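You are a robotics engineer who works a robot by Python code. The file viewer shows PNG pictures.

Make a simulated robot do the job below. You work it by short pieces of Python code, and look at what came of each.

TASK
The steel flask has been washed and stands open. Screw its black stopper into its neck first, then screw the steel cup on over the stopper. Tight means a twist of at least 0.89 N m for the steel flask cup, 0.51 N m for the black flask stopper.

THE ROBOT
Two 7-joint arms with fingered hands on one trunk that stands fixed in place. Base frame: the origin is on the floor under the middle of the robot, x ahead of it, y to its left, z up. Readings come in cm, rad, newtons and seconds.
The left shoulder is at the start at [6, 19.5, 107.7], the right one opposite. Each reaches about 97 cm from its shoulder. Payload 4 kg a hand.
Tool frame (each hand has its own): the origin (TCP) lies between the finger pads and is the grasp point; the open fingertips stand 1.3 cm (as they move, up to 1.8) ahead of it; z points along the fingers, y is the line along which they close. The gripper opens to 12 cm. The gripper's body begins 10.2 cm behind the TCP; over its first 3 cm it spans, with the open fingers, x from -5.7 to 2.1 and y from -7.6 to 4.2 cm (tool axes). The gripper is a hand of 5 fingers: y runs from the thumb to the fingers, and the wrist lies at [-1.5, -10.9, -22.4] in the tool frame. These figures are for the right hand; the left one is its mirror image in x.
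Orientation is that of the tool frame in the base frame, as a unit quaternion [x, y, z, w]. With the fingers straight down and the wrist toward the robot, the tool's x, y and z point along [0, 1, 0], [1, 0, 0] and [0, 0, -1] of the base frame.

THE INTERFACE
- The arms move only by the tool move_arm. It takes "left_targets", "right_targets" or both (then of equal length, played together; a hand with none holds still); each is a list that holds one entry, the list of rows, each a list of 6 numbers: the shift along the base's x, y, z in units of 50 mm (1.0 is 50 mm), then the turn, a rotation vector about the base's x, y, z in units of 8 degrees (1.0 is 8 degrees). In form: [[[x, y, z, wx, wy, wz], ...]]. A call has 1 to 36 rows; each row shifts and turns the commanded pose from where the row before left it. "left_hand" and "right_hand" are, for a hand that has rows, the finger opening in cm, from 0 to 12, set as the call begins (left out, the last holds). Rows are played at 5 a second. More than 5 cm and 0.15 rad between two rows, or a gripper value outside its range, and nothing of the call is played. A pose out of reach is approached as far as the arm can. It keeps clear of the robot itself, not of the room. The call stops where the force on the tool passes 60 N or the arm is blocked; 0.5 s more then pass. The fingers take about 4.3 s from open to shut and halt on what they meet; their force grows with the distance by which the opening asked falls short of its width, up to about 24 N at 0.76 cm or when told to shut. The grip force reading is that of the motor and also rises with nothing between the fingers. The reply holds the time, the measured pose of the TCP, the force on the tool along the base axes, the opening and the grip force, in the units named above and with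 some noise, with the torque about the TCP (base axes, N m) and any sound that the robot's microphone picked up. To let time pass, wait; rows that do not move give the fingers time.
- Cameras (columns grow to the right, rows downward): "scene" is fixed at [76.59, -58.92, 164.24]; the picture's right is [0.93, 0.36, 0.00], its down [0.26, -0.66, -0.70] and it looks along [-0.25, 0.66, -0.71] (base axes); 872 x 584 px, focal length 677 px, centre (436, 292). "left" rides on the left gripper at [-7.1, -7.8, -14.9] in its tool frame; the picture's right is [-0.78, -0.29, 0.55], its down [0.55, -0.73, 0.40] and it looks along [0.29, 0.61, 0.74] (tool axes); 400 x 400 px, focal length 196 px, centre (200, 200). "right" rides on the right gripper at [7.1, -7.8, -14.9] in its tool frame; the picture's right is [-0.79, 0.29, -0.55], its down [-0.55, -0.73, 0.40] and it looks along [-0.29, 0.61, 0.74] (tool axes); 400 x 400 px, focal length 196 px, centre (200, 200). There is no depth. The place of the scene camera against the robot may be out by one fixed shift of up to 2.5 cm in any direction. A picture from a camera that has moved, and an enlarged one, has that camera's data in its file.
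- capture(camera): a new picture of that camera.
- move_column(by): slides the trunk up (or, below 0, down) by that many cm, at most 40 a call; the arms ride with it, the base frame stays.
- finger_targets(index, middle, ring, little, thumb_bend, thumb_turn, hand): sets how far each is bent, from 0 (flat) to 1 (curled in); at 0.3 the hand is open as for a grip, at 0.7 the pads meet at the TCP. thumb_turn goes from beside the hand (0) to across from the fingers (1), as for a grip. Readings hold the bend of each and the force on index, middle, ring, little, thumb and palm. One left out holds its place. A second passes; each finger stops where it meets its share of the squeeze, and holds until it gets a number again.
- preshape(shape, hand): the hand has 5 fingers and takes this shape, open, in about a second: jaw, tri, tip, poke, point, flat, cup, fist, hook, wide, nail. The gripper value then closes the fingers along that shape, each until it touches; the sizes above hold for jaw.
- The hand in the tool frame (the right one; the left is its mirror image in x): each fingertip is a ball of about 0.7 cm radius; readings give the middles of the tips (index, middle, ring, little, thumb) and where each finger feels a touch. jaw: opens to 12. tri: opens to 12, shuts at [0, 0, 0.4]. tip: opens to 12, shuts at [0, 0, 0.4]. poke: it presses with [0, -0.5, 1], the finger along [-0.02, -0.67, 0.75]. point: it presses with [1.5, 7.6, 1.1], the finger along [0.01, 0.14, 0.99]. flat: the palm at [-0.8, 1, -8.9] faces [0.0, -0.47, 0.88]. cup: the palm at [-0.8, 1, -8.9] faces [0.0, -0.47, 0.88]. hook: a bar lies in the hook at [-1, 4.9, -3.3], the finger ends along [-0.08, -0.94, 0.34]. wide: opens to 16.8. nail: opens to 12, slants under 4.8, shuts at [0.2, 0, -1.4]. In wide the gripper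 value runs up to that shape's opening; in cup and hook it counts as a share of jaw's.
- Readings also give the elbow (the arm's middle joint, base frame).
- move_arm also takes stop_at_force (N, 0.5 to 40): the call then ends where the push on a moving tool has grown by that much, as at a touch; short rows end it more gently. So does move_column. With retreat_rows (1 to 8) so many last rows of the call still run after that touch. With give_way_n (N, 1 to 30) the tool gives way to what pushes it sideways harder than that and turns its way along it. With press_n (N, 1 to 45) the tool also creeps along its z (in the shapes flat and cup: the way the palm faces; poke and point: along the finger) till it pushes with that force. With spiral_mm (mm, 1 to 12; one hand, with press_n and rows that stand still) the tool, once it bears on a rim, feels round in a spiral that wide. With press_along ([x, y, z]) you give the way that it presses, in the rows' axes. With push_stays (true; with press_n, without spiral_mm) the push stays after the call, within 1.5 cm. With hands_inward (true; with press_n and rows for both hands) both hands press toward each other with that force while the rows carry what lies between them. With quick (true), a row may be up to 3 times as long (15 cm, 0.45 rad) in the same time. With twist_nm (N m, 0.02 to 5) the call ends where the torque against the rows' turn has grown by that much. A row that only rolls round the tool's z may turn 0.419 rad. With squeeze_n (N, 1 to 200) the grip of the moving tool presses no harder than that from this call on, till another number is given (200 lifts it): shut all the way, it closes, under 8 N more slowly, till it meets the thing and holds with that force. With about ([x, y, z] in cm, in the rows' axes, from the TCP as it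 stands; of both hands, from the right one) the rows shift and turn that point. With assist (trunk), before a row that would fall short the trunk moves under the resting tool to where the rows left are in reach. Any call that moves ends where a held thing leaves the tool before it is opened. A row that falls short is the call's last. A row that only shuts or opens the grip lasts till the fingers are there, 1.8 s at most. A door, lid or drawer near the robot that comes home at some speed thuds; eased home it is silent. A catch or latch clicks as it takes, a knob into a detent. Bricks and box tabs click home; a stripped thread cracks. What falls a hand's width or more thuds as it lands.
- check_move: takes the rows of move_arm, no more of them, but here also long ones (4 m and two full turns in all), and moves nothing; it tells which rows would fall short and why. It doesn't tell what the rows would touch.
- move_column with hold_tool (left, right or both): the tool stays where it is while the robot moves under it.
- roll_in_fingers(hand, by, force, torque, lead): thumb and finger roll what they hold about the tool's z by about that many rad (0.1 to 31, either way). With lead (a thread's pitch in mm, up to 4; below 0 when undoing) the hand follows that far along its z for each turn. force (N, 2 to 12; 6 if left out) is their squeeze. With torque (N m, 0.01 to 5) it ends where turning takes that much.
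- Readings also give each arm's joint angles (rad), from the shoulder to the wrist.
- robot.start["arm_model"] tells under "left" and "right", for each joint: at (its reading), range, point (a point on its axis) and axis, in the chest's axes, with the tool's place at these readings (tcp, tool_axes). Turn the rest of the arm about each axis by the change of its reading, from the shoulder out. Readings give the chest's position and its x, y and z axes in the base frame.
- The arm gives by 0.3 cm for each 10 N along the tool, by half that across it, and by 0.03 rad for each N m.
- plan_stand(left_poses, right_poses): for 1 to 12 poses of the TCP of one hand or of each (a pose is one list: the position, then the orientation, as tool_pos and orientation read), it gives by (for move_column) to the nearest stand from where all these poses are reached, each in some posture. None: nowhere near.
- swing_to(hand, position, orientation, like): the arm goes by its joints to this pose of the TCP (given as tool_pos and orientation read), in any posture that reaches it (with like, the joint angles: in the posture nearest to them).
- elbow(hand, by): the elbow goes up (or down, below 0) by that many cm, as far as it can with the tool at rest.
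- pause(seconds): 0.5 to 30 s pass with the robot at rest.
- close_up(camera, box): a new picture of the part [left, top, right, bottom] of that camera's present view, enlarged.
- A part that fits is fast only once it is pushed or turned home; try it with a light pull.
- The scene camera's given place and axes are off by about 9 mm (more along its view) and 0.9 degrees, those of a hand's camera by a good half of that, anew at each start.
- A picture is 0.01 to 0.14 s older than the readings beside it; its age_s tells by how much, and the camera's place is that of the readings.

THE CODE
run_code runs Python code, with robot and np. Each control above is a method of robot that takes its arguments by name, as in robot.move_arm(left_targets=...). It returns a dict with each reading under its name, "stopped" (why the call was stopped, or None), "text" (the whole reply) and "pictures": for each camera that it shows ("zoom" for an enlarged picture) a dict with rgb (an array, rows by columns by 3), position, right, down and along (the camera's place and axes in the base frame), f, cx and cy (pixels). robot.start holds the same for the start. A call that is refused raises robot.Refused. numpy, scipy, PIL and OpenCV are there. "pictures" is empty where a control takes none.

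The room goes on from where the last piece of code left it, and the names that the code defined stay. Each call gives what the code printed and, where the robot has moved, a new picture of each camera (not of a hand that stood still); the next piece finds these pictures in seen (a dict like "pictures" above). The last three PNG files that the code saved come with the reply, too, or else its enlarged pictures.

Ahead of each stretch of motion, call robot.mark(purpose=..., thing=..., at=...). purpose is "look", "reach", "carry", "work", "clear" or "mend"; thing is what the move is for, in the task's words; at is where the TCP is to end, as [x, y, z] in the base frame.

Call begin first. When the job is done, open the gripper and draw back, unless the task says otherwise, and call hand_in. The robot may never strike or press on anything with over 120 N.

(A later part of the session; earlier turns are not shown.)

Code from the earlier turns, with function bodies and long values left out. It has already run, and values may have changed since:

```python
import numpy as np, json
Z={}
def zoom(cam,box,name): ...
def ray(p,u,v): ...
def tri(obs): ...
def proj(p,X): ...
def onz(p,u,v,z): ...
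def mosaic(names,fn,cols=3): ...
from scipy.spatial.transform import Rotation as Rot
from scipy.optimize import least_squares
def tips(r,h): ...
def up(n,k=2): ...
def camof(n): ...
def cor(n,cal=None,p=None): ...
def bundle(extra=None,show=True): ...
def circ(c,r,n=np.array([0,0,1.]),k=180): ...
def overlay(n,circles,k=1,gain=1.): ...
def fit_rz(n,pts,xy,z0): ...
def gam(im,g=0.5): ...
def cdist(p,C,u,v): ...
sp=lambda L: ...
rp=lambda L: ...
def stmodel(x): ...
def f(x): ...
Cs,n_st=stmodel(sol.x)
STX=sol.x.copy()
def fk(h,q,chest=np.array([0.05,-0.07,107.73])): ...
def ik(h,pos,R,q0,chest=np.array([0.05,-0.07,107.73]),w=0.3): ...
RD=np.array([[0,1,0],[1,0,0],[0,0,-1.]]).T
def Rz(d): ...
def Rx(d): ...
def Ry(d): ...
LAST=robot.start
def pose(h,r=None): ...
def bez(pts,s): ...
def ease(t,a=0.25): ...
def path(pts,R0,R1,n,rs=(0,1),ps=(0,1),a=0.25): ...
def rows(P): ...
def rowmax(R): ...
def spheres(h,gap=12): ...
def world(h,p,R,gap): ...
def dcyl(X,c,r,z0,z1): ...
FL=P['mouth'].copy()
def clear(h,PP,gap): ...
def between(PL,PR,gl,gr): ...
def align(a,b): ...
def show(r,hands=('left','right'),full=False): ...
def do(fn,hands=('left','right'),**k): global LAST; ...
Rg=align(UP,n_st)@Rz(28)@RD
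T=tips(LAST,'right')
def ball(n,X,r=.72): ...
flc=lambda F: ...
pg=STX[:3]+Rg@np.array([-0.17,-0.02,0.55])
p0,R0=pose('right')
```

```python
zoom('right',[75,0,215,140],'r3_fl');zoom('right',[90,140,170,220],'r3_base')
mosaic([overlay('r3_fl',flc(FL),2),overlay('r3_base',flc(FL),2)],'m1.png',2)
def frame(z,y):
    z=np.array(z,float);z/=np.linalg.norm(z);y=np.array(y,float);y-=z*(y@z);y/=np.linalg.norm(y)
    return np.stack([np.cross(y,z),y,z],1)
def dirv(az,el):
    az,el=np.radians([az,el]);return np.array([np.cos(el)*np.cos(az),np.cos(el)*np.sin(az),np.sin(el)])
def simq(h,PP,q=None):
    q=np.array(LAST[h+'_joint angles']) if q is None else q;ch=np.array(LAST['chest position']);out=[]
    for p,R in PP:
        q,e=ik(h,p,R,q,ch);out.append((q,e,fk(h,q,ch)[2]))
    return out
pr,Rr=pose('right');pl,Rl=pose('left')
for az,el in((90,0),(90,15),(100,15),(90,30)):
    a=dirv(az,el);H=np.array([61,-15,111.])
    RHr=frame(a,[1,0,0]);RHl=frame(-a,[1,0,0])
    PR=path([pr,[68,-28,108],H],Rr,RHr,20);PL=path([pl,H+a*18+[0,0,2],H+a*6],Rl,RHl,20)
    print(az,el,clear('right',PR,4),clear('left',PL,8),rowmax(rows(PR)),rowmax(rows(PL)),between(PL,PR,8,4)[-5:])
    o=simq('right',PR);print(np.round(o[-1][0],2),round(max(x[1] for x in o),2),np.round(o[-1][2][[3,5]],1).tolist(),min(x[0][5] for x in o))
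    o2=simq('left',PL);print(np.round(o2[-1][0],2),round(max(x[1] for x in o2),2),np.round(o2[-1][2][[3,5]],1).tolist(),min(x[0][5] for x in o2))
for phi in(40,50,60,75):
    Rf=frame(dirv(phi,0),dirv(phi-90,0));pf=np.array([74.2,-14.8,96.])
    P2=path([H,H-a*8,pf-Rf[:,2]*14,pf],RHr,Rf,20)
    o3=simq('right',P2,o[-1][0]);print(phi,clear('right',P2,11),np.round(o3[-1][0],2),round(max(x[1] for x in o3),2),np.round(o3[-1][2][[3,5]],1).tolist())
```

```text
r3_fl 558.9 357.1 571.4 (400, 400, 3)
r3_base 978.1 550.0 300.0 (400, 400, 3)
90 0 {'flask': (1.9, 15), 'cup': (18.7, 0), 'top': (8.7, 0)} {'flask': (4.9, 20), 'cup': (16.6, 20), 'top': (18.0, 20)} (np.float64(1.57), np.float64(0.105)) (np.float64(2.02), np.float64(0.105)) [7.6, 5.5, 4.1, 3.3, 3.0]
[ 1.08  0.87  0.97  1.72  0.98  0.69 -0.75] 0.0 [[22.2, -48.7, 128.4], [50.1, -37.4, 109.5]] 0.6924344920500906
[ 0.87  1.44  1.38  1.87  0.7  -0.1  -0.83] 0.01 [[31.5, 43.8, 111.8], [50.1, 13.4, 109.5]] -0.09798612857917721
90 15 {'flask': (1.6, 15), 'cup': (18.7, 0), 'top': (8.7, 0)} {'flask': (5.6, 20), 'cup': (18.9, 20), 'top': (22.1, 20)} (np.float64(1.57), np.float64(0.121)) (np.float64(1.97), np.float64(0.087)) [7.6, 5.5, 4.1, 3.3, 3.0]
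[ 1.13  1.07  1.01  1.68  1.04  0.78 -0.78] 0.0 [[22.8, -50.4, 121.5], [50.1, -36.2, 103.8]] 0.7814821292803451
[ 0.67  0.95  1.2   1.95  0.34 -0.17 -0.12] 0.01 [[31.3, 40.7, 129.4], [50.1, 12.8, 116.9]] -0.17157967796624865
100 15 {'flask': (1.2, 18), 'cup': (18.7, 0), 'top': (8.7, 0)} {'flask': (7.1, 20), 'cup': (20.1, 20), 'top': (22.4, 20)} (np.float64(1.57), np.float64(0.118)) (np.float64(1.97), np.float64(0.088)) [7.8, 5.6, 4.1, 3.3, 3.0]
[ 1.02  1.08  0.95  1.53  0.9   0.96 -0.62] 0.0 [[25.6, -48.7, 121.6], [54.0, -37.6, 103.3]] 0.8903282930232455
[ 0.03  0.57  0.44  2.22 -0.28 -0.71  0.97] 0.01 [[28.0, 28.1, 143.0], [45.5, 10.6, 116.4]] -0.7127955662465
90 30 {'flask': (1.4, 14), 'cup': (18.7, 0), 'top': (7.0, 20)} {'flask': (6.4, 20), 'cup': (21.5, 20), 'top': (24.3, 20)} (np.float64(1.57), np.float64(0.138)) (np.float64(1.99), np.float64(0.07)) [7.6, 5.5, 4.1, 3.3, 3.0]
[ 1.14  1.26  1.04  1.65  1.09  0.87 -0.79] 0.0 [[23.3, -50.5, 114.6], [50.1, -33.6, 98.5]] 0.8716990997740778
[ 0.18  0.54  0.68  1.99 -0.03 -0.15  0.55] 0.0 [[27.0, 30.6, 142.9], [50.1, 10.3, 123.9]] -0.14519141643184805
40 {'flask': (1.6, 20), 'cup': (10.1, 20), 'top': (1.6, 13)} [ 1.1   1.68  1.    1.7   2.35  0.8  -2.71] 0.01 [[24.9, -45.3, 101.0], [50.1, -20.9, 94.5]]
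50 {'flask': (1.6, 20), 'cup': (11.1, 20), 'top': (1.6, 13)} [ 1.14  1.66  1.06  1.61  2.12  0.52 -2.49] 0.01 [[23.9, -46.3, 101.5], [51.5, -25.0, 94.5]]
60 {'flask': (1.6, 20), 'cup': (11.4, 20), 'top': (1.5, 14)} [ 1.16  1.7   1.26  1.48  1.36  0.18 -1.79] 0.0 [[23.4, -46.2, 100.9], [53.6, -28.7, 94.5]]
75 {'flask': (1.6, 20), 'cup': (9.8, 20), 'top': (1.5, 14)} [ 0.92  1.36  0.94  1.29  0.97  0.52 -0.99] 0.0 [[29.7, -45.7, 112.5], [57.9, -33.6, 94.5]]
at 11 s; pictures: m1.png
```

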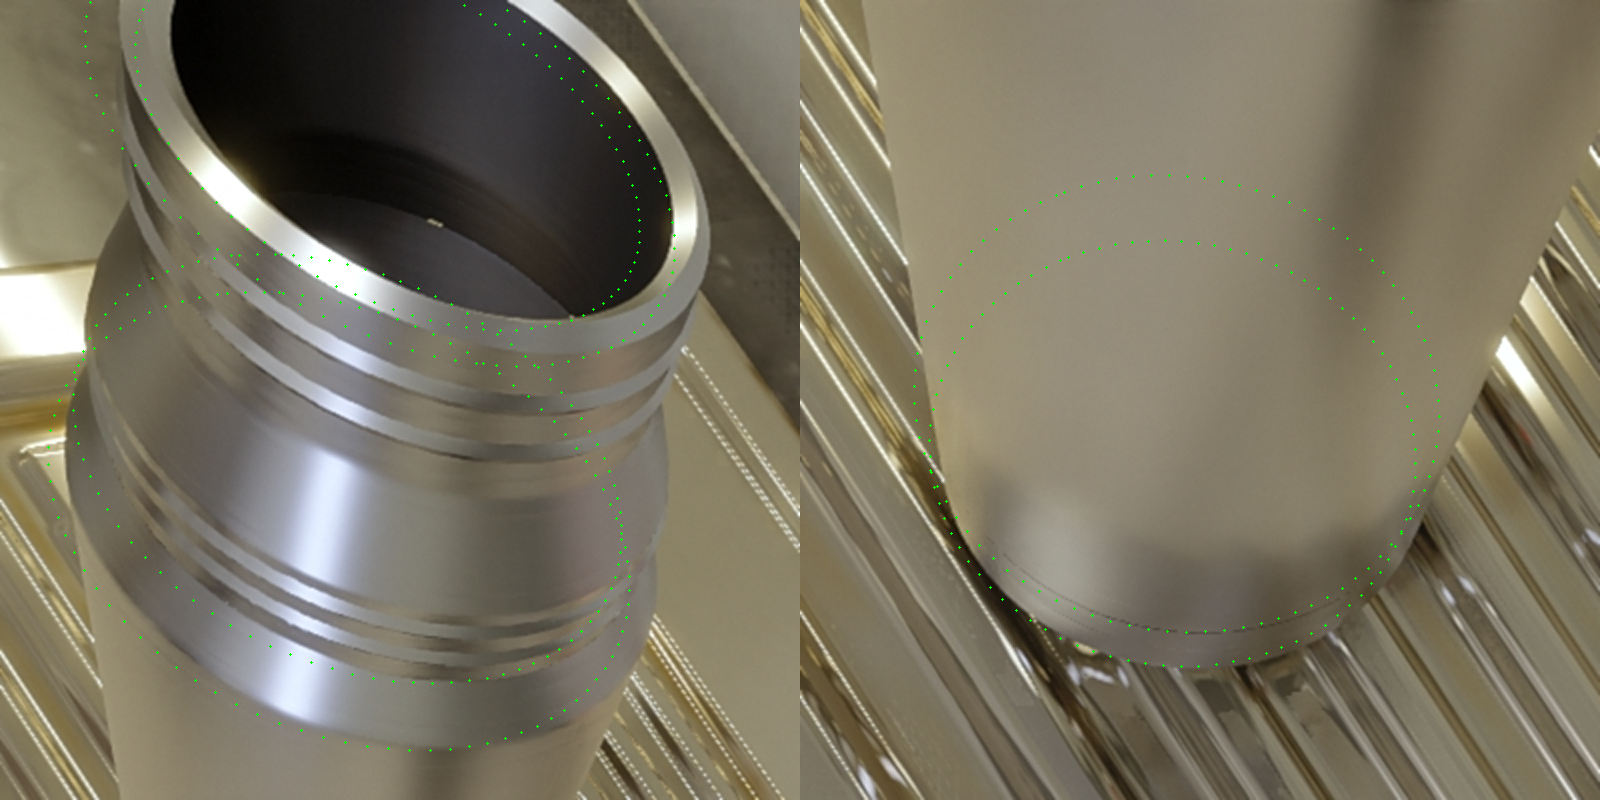

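```python
H=np.array([60,-14,110.])
for az,el,rr,rl in((75,15,0,0),(70,20,0,0),(70,30,0,0),(60,30,0,0),(75,20,0,20),(75,20,0,-20),(75,20,20,20),(75,20,-20,0),(65,25,20,0)):
    a=dirv(az,el)
    RHr=Rot.from_rotvec(a*np.radians(rr)).as_matrix()@frame(a,dirv(az-90,0));RHl=Rot.from_rotvec(a*np.radians(rl)).as_matrix()@frame(-a,dirv(az-90,0))
    PR=path([pr,[62,-28,106],H],Rr,RHr,16);PL=path([pl,H+a*18+[0,0,2],H+a*3],Rl,RHl,16)
    ang=lambda A,B:round(np.degrees(Rot.from_matrix(A@B.T).magnitude()))
    print((az,el,rr,rl),clear('right',PR,4),clear('left',PL,8)['flask'],'rot',ang(Rr,RHr),ang(Rl,RHl),ang(RHl,Rz(25)@RD))
    o=simq('right',PR);print('  R',np.round(o[-1][0],2),round(max(x[1] for x in o),2),np.round(o[-1][2][[3,5]],1).tolist(),round(min(x[0][5] for x in o),2))
    o2=simq('left',PL);print('  L',np.round(o2[-1][0],2),round(max(x[1] for x in o2),2),np.round(o2[-1][2][[3,5]],1).tolist(),round(min(x[0][5] for x in o2),2))
    phi=85;Rf=frame(dirv(phi,0),dirv(phi-90,0));pf=np.array([74.2,-14.8,97.])
    P2=path([H,H-a*12,pf-Rf[:,2]*16,pf],RHr,Rf,16)
    o3=simq('right',P2,o[-1][0]);print('  F',clear('right',P2,11),np.round(o3[-1][0],2),round(max(x[1] for x in o3),2),np.round(o3[-1][2][[3,5]],1).tolist(),round(min(x[0][5] for x in o3),2))
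```

```text
(75, 15, 0, 0) {'flask': (3.7, 13), 'cup': (18.7, 0), 'top': (8.7, 0)} (3.5, 16) rot 110 76 84
  R [ 1.34  1.29  1.19  1.91  1.3   0.47 -1.3 ] 0.0 [[17.5, -52.9, 113.2], [44.0, -31.7, 102.8]] 0.47
  L [ 0.5   0.96  0.96  1.67  0.66  0.29 -0.49] 0.0 [[33.9, 36.9, 129.9], [56.0, 12.9, 115.1]] 0.29
  F {'flask': (1.6, 16), 'cup': (9.2, 16), 'top': (3.4, 12)} [ 0.81  1.32  0.85  1.14  0.78  0.71 -0.7 ] 0.0 [[32.2, -43.4, 114.6], [61.4, -36.1, 95.5]] 0.47
(70, 20, 0, 0) {'flask': (3.8, 14), 'cup': (18.7, 0), 'top': (8.7, 0)} (3.1, 16) rot 116 72 82
  R [ 1.4   1.5   1.25  1.94  1.37  0.41 -1.51] 0.0 [[15.7, -51.9, 105.9], [42.8, -29.6, 100.9]] 0.41
  L [ 0.38  0.89  0.83  1.6   0.59  0.41 -0.4 ] 0.0 [[34.0, 34.0, 132.8], [58.1, 12.6, 117.3]] 0.41
  F {'flask': (1.6, 16), 'cup': (9.2, 16), 'top': (3.0, 11)} [ 0.81  1.32  0.86  1.14  0.77  0.71 -0.69] 0.0 [[32.1, -43.5, 114.5], [61.4, -36.1, 95.5]] 0.41
(70, 30, 0, 0) {'flask': (3.5, 16), 'cup': (18.7, 0), 'top': (6.0, 16)} (3.5, 16) rot 125 63 74
  R [ 1.36  1.58  1.2   1.89  1.34  0.58 -1.45] 0.0 [[16.8, -50.6, 103.2], [43.4, -27.8, 97.5]] 0.58
  L [ 0.26  0.77  0.75  1.63  0.41  0.36 -0.21] 0.0 [[32.5, 31.5, 136.9], [57.6, 11.1, 121.4]] 0.36
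  F {'flask': (1.6, 16), 'cup': (9.2, 16), 'top': (1.7, 10)} [ 0.81  1.32  0.85  1.14  0.78  0.71 -0.7 ] 0.0 [[32.2, -43.4, 114.7], [61.4, -36.1, 95.5]] 0.58
(60, 30, 0, 0) {'flask': (4.0, 14), 'cup': (18.7, 0), 'top': (6.0, 16)} (2.2, 16) rot 128 66 80
  R [ 1.49  1.96  1.34  1.97  1.37  0.33 -1.84] 0.0 [[12.3, -44.5, 92.1], [41.3, -24.7, 97.5]] 0.33
  L [ 0.18  0.85  0.67  1.44  0.41  0.62 -0.27] 0.0 [[34.4, 29.4, 135.4], [62.0, 11.1, 121.4]] 0.62
  F {'flask': (1.6, 16), 'cup': (9.2, 16), 'top': (1.6, 10)} [ 0.83  1.33  0.9   1.14  0.72  0.69 -0.67] 0.0 [[31.9, -43.7, 114.1], [61.4, -36.1, 95.5]] 0.33
(75, 20, 0, 20) {'flask': (3.6, 13), 'cup': (18.7, 0), 'top': (8.7, 0)} (5.0, 16) rot 114 70 72
  R [ 1.33  1.35  1.17  1.89  1.29  0.53 -1.3 ] 0.0 [[17.8, -52.5, 111.1], [44.2, -31.0, 100.9]] 0.53
  L [0.2  0.71 0.65 1.71 0.46 0.29 0.2 ] 0.0 [[31.4, 30.5, 138.7], [55.6, 11.0, 120.8]] 0.29
  F {'flask': (1.6, 16), 'cup': (9.2, 16), 'top': (3.0, 11)} [ 0.81  1.32  0.85  1.14  0.78  0.72 -0.7 ] 0.0 [[32.2, -43.4, 114.7], [61.4, -36.1, 95.5]] 0.53
(75, 20, 0, -20) {'flask': (3.6, 13), 'cup': (18.7, 0), 'top': (8.7, 0)} (3.5, 16) rot 114 77 90
  R [ 1.33  1.35  1.17  1.89  1.29  0.53 -1.3 ] 0.0 [[17.8, -52.5, 111.1], [44.2, -31.0, 100.9]] 0.53
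  L [ 0.56  1.05  1.04  1.62  0.66  0.38 -0.89] 0.0 [[34.7, 37.9, 126.5], [57.3, 13.2, 113.9]] 0.36
  F {'flask': (1.6, 16), 'cup': (9.2, 16), 'top': (3.0, 11)} [ 0.81  1.32  0.85  1.14  0.78  0.72 -0.7 ] 0.0 [[32.2, -43.4, 114.7], [61.4, -36.1, 95.5]] 0.53
(75, 20, 20, 20) {'flask': (3.8, 12), 'cup': (18.7, 0), 'top': (8.7, 0)} (5.0, 16) rot 118 70 72
  R [ 1.23  1.05  1.02  1.92  1.4   0.55 -0.9 ] 0.0 [[19.7, -51.9, 121.4], [44.0, -32.3, 104.5]] 0.55
  L [0.2  0.71 0.65 1.71 0.46 0.29 0.2 ] 0.0 [[31.4, 30.5, 138.7], [55.6, 11.0, 120.8]] 0.29
  F {'flask': (1.6, 16), 'cup': (9.2, 16), 'top': (3.6, 12)} [ 0.78  1.3   0.8   1.13  0.84  0.74 -0.72] 0.0 [[32.6, -43.1, 115.3], [61.4, -36.1, 95.5]] 0.55
(75, 20, -20, 0) {'flask': (3.5, 16), 'cup': (18.7, 0), 'top': (6.0, 16)} (3.6, 16) rot 113 71 79
  R [ 1.35  1.56  1.26  1.82  1.09  0.62 -1.51] 0.0 [[17.5, -50.7, 104.2], [45.7, -30.1, 97.5]] 0.62
  L [ 0.45  0.89  0.93  1.69  0.56  0.26 -0.37] 0.0 [[33.3, 35.7, 132.4], [55.8, 12.3, 117.3]] 0.26
  F {'flask': (1.6, 16), 'cup': (9.2, 16), 'top': (2.2, 11)} [ 0.82  1.33  0.89  1.14  0.73  0.7  -0.68] 0.0 [[32.0, -43.7, 114.2], [61.4, -36.1, 95.5]] 0.62
(65, 25, 20, 0) {'flask': (4.0, 12), 'cup': (18.7, 0), 'top': (8.7, 0)} (2.6, 16) rot 126 69 80
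  R [ 1.34  1.29  1.08  2.01  1.72  0.52 -1.42] 0.0 [[17.4, -52.9, 112.7], [41.3, -28.7, 102.6]] 0.49
  L [ 0.27  0.85  0.74  1.52  0.5   0.52 -0.32] 0.0 [[34.2, 31.5, 134.5], [60.1, 12.0, 119.4]] 0.52
  F {'flask': (1.6, 16), 'cup': (9.2, 16), 'top': (3.1, 11)} [ 0.77  1.29  0.77  1.12  0.87  0.75 -0.74] 0.0 [[32.8, -42.9, 115.5], [61.4, -36.1, 95.5]] 0.52
at 11 s; pictures: none, as the robot has not moved
```

```python
H=np.array([60,-15,111.]);az,el,rr,rl=68,22,15,15
a=dirv(az,el)
RHr=Rot.from_rotvec(a*np.radians(rr)).as_matrix()@frame(a,dirv(az-90,0));RHl=Rot.from_rotvec(a*np.radians(rl)).as_matrix()@frame(-a,dirv(az-90,0))
Hs=H+RHr@np.array([-0.1,-0.38,0])
def plan():
    pr,Rr=pose('right');pl,Rl=pose('left')
    return path([pr,[62,-28,107],H],Rr,RHr,20,a=.2),path([pl,Hs+a*18+[-2,0,1],Hs+a*6.5],Rl,RHl,20,a=.2)
PR,PL=plan()
print(clear('right',PR,4),clear('left',PL,8),rowmax(rows(PR)),rowmax(rows(PL)),between(PL,PR,8,4)[-5:])
ck=robot.check_move(left_targets=[rows(PL)],right_targets=[rows(PR)]);print(ck['text'])
if 'every row is in reach' in ck['text']:
    robot.mark(purpose='carry',thing='black flask stopper',at=[float(v) for v in H])
    do('preshape',('left',),shape='tri',hand='left')
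    PR,PL=plan()
    r=do('move_arm',left_targets=[rows(PL)],right_targets=[rows(PR)],left_hand=7.5)
```

```text
{'flask': (4.4, 17), 'cup': (18.7, 0), 'top': (8.7, 0)} {'flask': (4.6, 20), 'cup': (18.3, 20), 'top': (21.8, 20)} (np.float64(1.54), np.float64(0.132)) (np.float64(1.85), np.float64(0.075)) [9.1, 6.5, 4.7, 3.7, 3.3]
every row is in reach
left fingertips at the last pose, as now bent (base frame): [[68.0, -11.8, 112.3], [67.9, -11.0, 110.7], [67.9, -9.9, 109.4], [68.5, -7.7, 108.7], [55.6, -7.6, 115.1]]
right fingertips at the last pose, as now bent (base frame): [[62.1, -15.6, 111.6], [61.8, -14.8, 110.0], [56.4, -20.7, 106.1], [56.0, -20.5, 104.7], [57.5, -14.0, 111.9]]
t 12.4 stopped None chest [0.27, -0.05, 116.45]
   left_tool_pos: [57.67, 17.65, 124.37]
   left_orientation: [0.707, 0.707, 0.0, 0.0]
   left_wrist_force: [0.2, -0.9, -0.4]
   left_ft_torque: [0.0, -0.01, 0.0]
   left_finger_gap: 11.97
   left_grip_force: 0.0
   left_shape: tri
   left_bend: [0.3, 0.3, 0.92, 0.92, 0.3, 0.97]
   left_finger forces: [0.0, 0.0, 0.0, 0.0, 0.0, 0.0]
   left_fingertips: [[-0.86, 6.67, 0.51], [0.84, 6.73, 0.45], [2.42, -1.06, -5.97], [3.8, -1.23, -6.59], [-0.04, -6.67, 0.18]]
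   left_joint angles: [-0.407, 0.065, -0.038, 1.913, -0.749, 0.763, 0.702]
   left_elbow: [11.59, 29.5, 150.23]
t 17.7 stopped None chest [0.21, -0.1, 116.4]
   left_tool_pos: [61.97, -9.32, 113.57]
   left_orientation: [0.619, 0.552, -0.501, 0.248]
   left_wrist_force: [0.3, -0.7, 0.6]
   left_ft_torque: [0.0, 0.02, -0.01]
   left_finger_gap: 7.5
   left_grip_force: 0.0
   left_shape: tri
   left_bend: [0.45, 0.45, 0.95, 0.96, 0.45, 0.99]
   left_finger forces: [0.0, 0.1, 0.0, 0.1, 0.0, 0.0]
   left_fingertips: [[-0.81, 4.56, 0.47], [0.88, 4.54, 0.5], [2.46, -1.03, -6.5], [3.62, -1.04, -7.38], [0.0, -4.47, 0.4]]
   left_joint angles: [0.131, 0.7, 0.52, 1.538, 0.569, 0.553, 0.0]
   left_elbow: [31.19, 29.35, 139.19]
   right_tool_pos: [60.0, -14.91, 111.07]
   right_orientation: [0.502, 0.251, 0.618, -0.55]
   right_wrist_force: [0.2, 1.1, 0.2]
   right_ft_torque: [0.03, 0.0, 0.02]
   right_finger_gap: 3.02
   right_grip_force: 10.6
   right_shape: tri
   right_bend: [0.61, 0.62, 1.0, 1.0, 0.6, 1.0]
   right_finger forces: [5.4, 5.0, 0.1, 0.0, 10.2, 0.0]
   right_fingertips: [[0.94, 1.98, 0.47], [-0.88, 1.86, 0.5], [-2.4, -0.6, -7.94], [-3.76, -0.66, -8.37], [0.02, -2.73, 0.39]]
   right_touch: [[0.81, 1.57, 0.49], [-0.72, 1.54, 0.53], -, -, [0.05, -2.3, 0.39]]
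   right_joint angles: [1.372, 1.278, 1.169, 1.991, 1.571, 0.442, -1.321]
   right_elbow: [15.91, -53.24, 113.46]
   left joints allow a turn about the tool's z of: [2.269, -1.92]
   right joints allow a turn about the tool's z of: [3.491, -3.665]
at 18 s; pictures: scene, right, left
```

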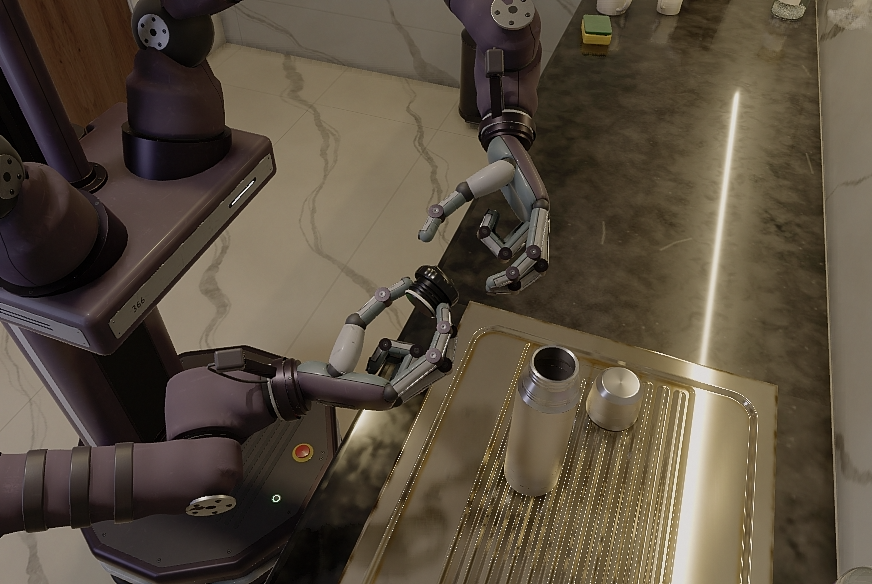

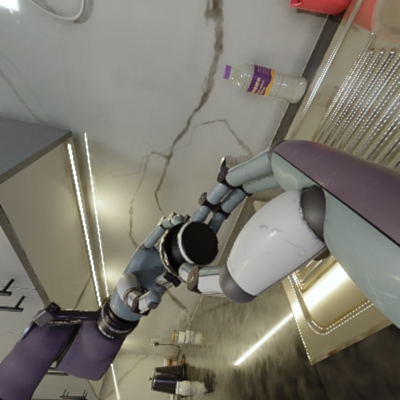

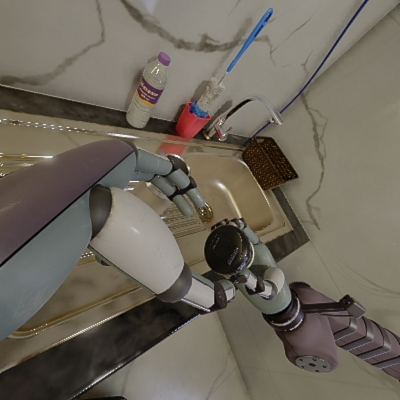

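```python
R4=LAST
zoom('scene',[390,255,480,325],'s4_st')
zoom('scene',[370,190,570,340],'s4_a')
zoom('left',[195,215,265,285],'l4_st')
zoom('left',[160,180,290,310],'l4_a')
zoom('right',[150,205,230,285],'r4_st')
mosaic([gam(up('s4_st',2),.55)],'m1.png',1)
mosaic([gam(up('l4_st',3),.55)],'m2.png',1)
TL,TR=tips(LAST,'left'),tips(LAST,'right')
TT=[TL[0],TL[1],TL[4],TR[0],TR[1],TR[4]]
mosaic([gam(overlay('s4_a',[ball('s4_a',t) for t in TT]),.6),gam(overlay('l4_a',[ball('l4_a',t) for t in TT],2),.6),gam(overlay('r4_st',[ball('r4_st',t) for t in TT],2),.6)],'m3.png',2)
Z['r4']=seen['right'];Z['s4']=seen['scene']
w=onz(cor('s4'),826,300,86);print('wall',w,onz(cor('s4'),817,20,86))
o,d=ray(cor('r4'),73,133);X=o+d*(w[0]-o[0])/d[0];print('cupboard back corner',X)
print('edge',onz(cor('r4'),0,183,X[2]),'front',onz(cor('r4'),0,205,X[2]),onz(cor('r4'),45,305,X[2]))
```

```text
s4_st 5647.6 444.3 308.7 (584, 872, 3)
s4_a 2635.5 303.6 397.1 (584, 872, 3)
l4_st 1117.8 28.6 -85.7 (400, 400, 3)
l4_a 601.9 123.1 61.5 (400, 400, 3)
r4_st 978.1 250.0 -25.0 (400, 400, 3)
wall [109.62618647  30.43526986  86.        ] [109.52001503 137.71171135  86.        ]
cupboard back corner [109.62618647  -0.3546989  148.43681183]
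edge [8.12210989e+01 1.14984704e-01 1.48436812e+02] front [ 79.21601401   4.19252241 148.43681183] [ 77.23111501  43.74688656 148.43681183]
at 18 s; pictures: m1.png, m2.png, m3.png
```

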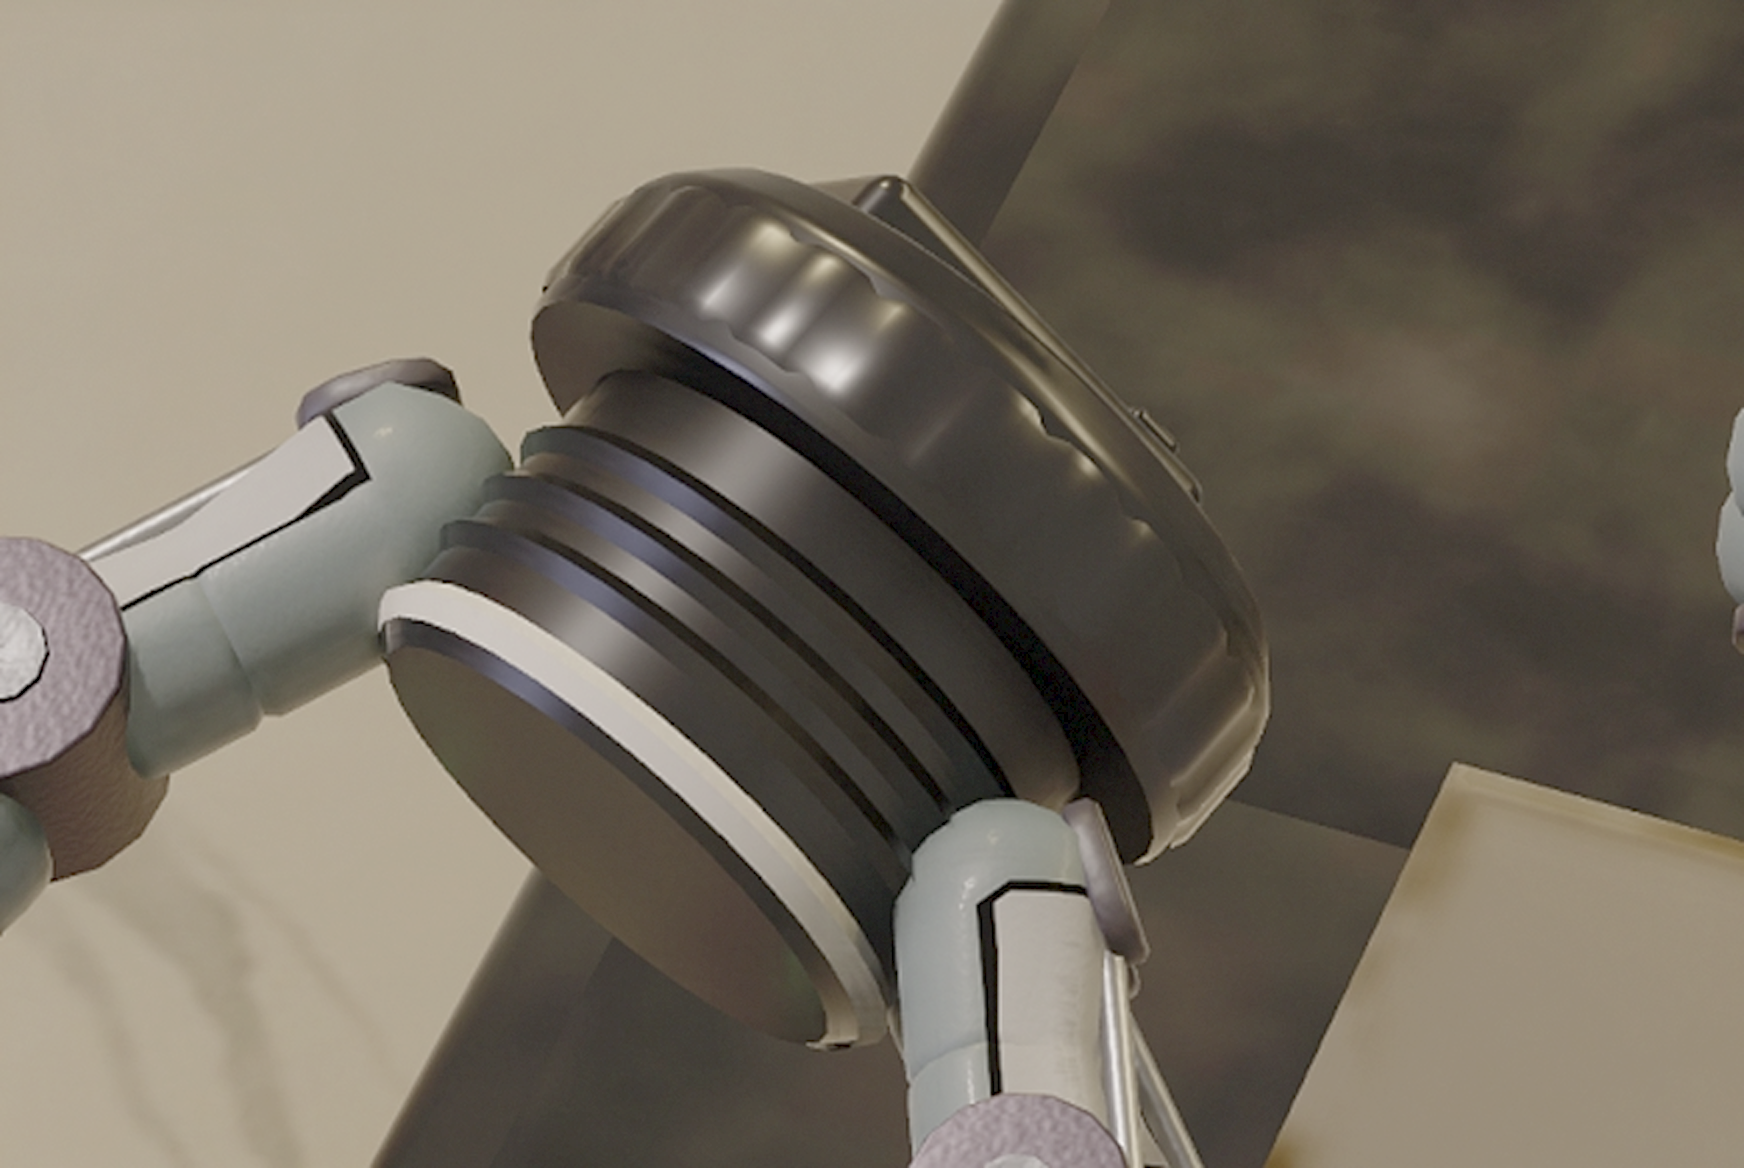

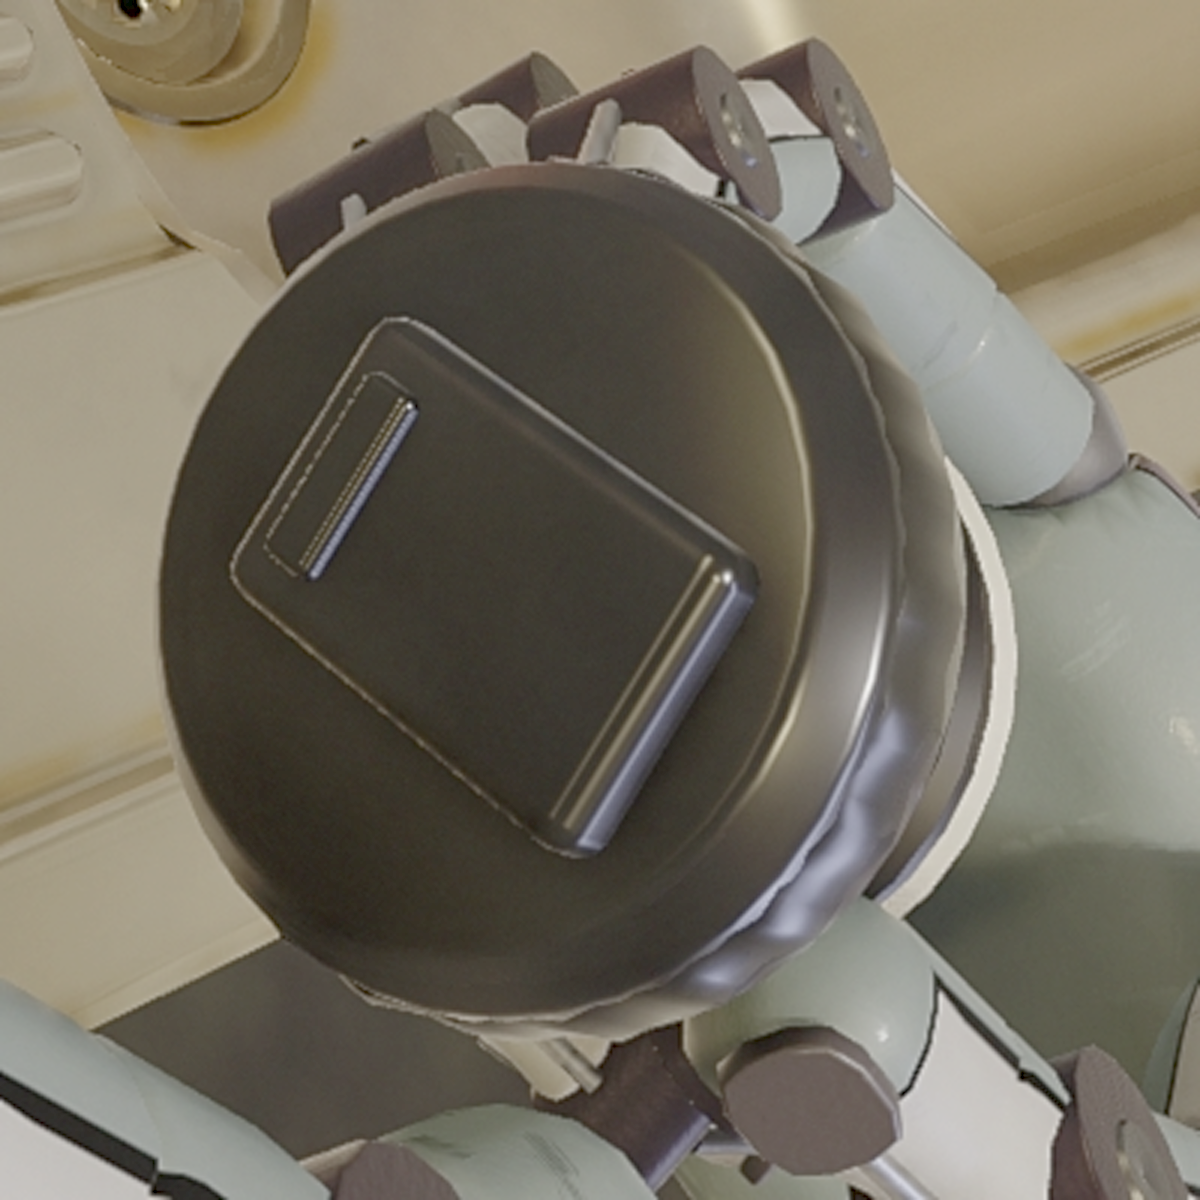

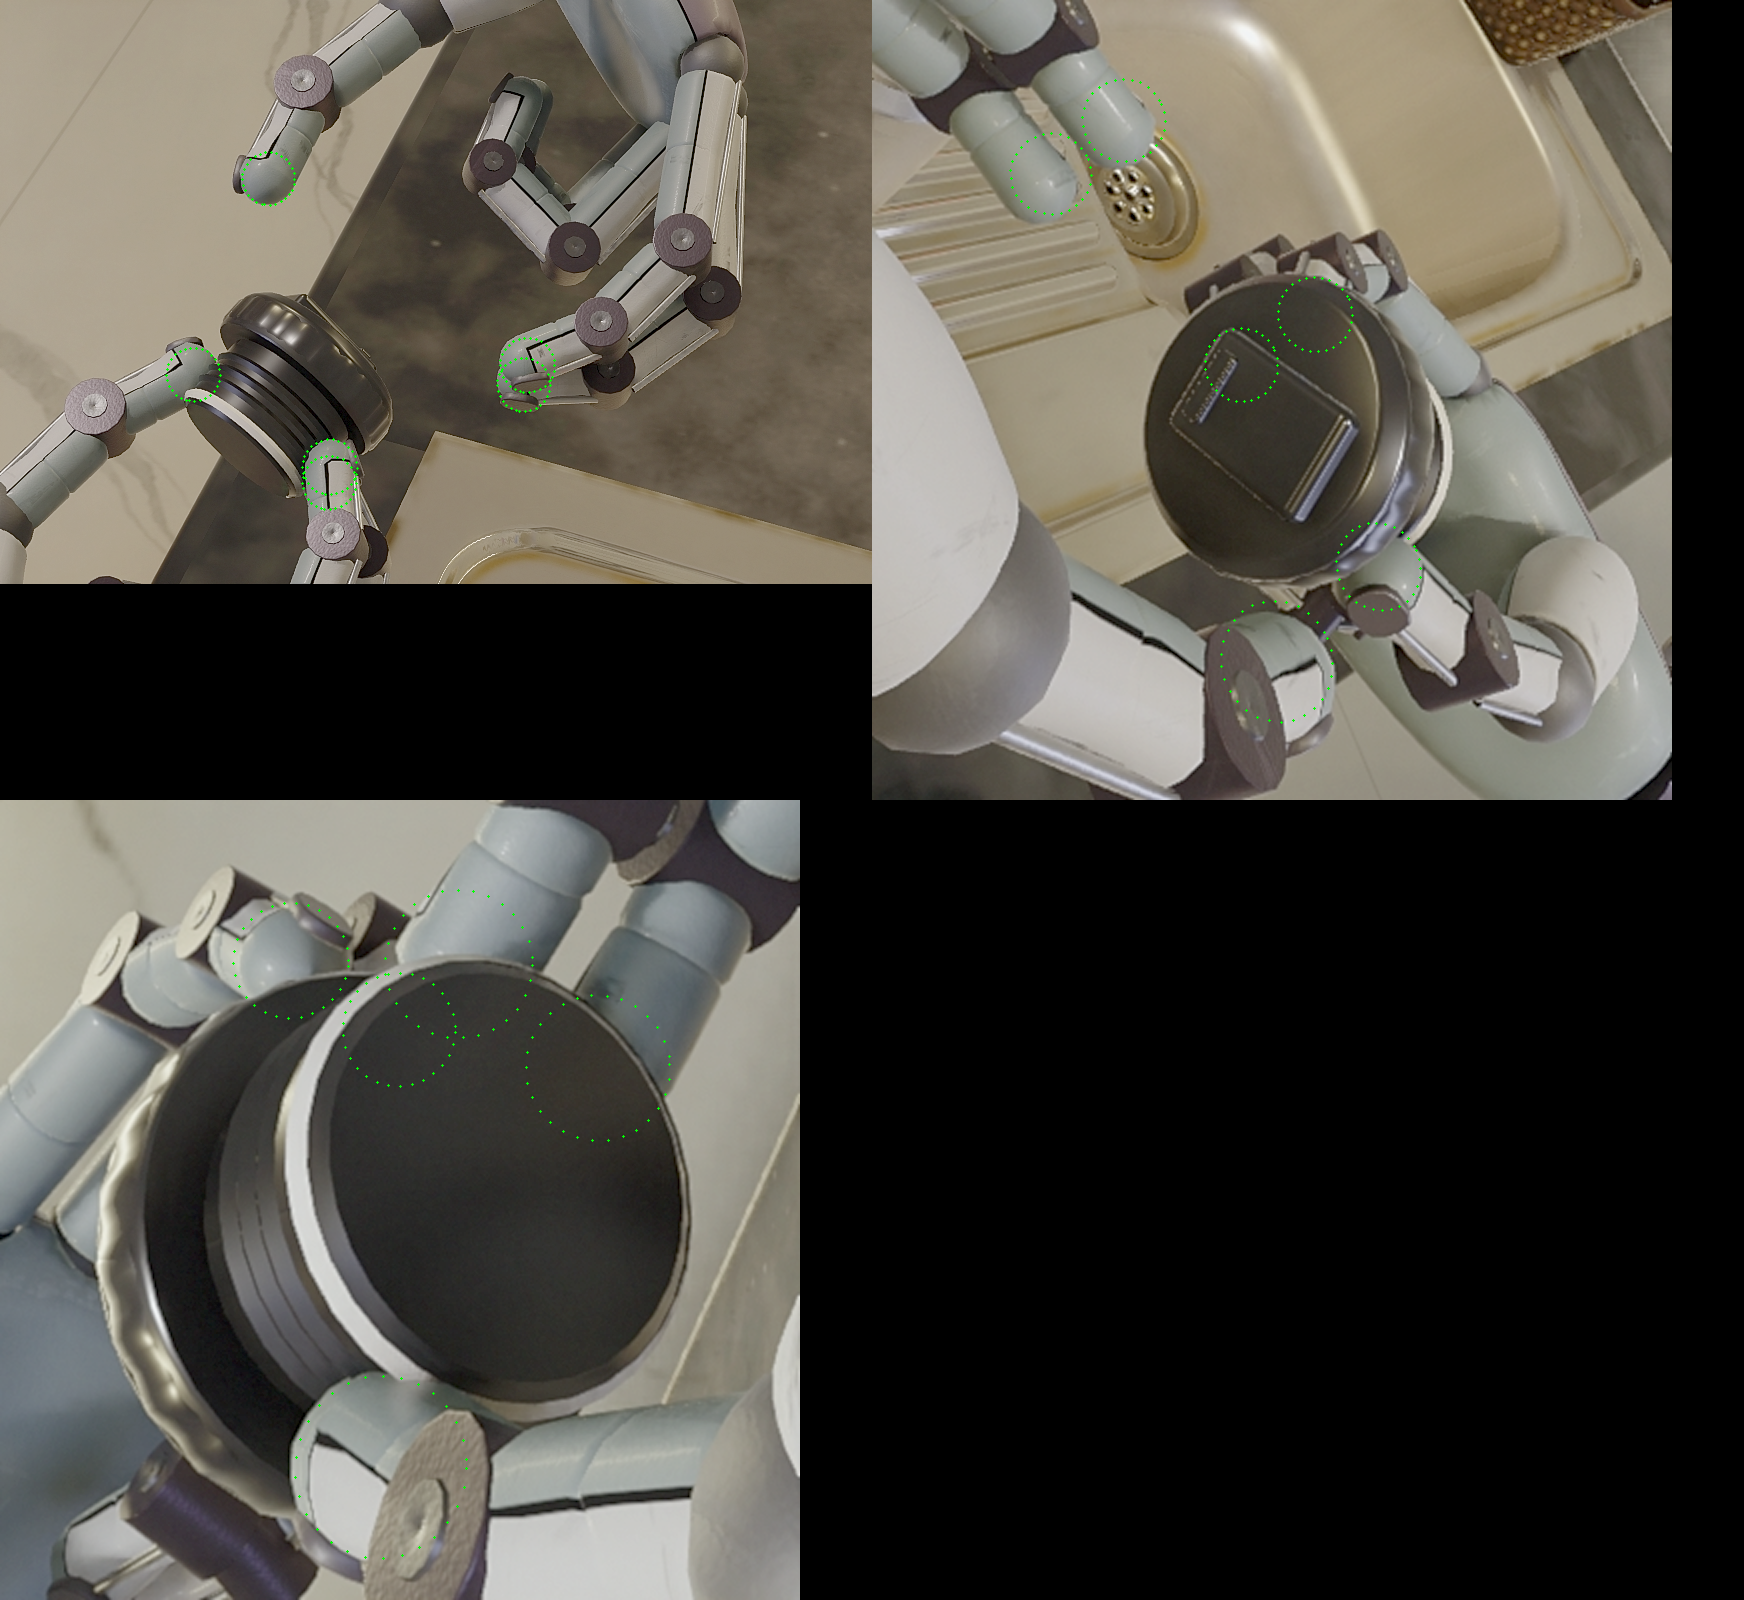

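```python
np.set_printoptions(suppress=True,precision=3)
def pp(n,k,L): return [(n,u/k,v/k) for u,v in L]
rings4=[pp('s4_st',2,[(388,660),(420,645),(500,690),(600,765),(700,860),(780,950),(825,1020),(800,1040),(700,1002),(600,930),(500,835),(420,735)])+pp('r4_st',3,[(502,530),(535,390),(620,295),(720,265),(830,285),(1025,600),(990,760),(900,850),(790,875),(660,835),(560,720)]),
 pp('s4_st',2,[(420,580),(500,607),(600,670),(700,755),(800,862),(870,965)])+pp('r4_st',3,[(433,530),(460,395),(520,305),(600,253),(445,640),(500,770),(570,850)])+pp('l4_st',3,[(1015,660),(1000,560),(960,478),(1000,780),(940,880)]),
 pp('s4_st',2,[(531,335),(570,302),(650,325),(750,385),(850,465),(950,560),(1050,670),(1120,770),(1150,840),(545,385)])+pp('r4_st',3,[(220,600),(255,450),(340,345),(450,285),(225,730),(280,870),(370,975)]),
 pp('l4_st',3,[(160,600),(185,460),(260,320),(400,195),(540,163),(185,770),(280,935),(890,450),(900,600),(850,790),(740,930),(600,1008)])+pp('s4_st',2,[(690,185),(790,222),(880,275),(1040,410),(1145,525),(1230,640)])]
def stm(x,R):
    n=R@np.array([x[3],x[4],1]);n/=np.linalg.norm(n)
    return [circ(x[:3]-n*h,r,n) for h,r in zip([0,x[5],x[6],x[7]],x[8:12])],n
def fitst(rings,c0,R,sig=0.08):
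    nms=sorted({nm for Rr in rings for nm,_,_ in Rr})
    def f(x):
        Cs,n=stm(x,R);off={nm:x[12+3*i:15+3*i] for i,nm in enumerate(nms)};cams={nm:cor(nm) for nm in nms}
        return np.r_[[cdist(cams[nm],C+off[nm],u,v)/.02 for C,Rr in zip(Cs,rings) for nm,u,v in Rr],(x[5:12]-STX[5:12])/.04,x[12:]/sig]
    s=least_squares(f,np.r_[c0,0,0,STX[5:12],np.zeros(3*len(nms))],loss='soft_l1')
    print(s.x[:12],nms,s.x[12:],'rms',np.sqrt((s.fun**2).mean()))
    return s.x[:12],*stm(s.x,R)
pr,Rr=pose('right');pl,Rl=pose('left')
x4,C4,n4=fitst(rings4,pr+Rr@[-.1,-.3,-.6],Rl)
print('in right tool',Rr.T@(x4[:3]-pr),Rr.T@n4,' in left tool',Rl.T@(x4[:3]-pl),Rl.T@n4)
mosaic([gam(overlay('s4_st',C4)),gam(overlay('l4_st',C4,2)),gam(overlay('r4_st',C4,2))],'m1.png',2)
```

```text
[ 59.43  -15.317 111.083  -0.05   -0.026   0.347   2.242   3.27    1.776
   2.061   2.572   2.619] ['l4_st', 'r4_st', 's4_st'] [-0.069  0.093  0.157  0.075 -0.215 -0.027 -0.003  0.014 -0.056] rms 1.062647479036633
in right tool [ 0.124 -0.425 -0.543] [ 0.043 -0.027 -0.999]  in left tool [-0.103 -0.148  6.969] [-0.05  -0.026  0.998]
at 18 s; pictures: m1.png
```

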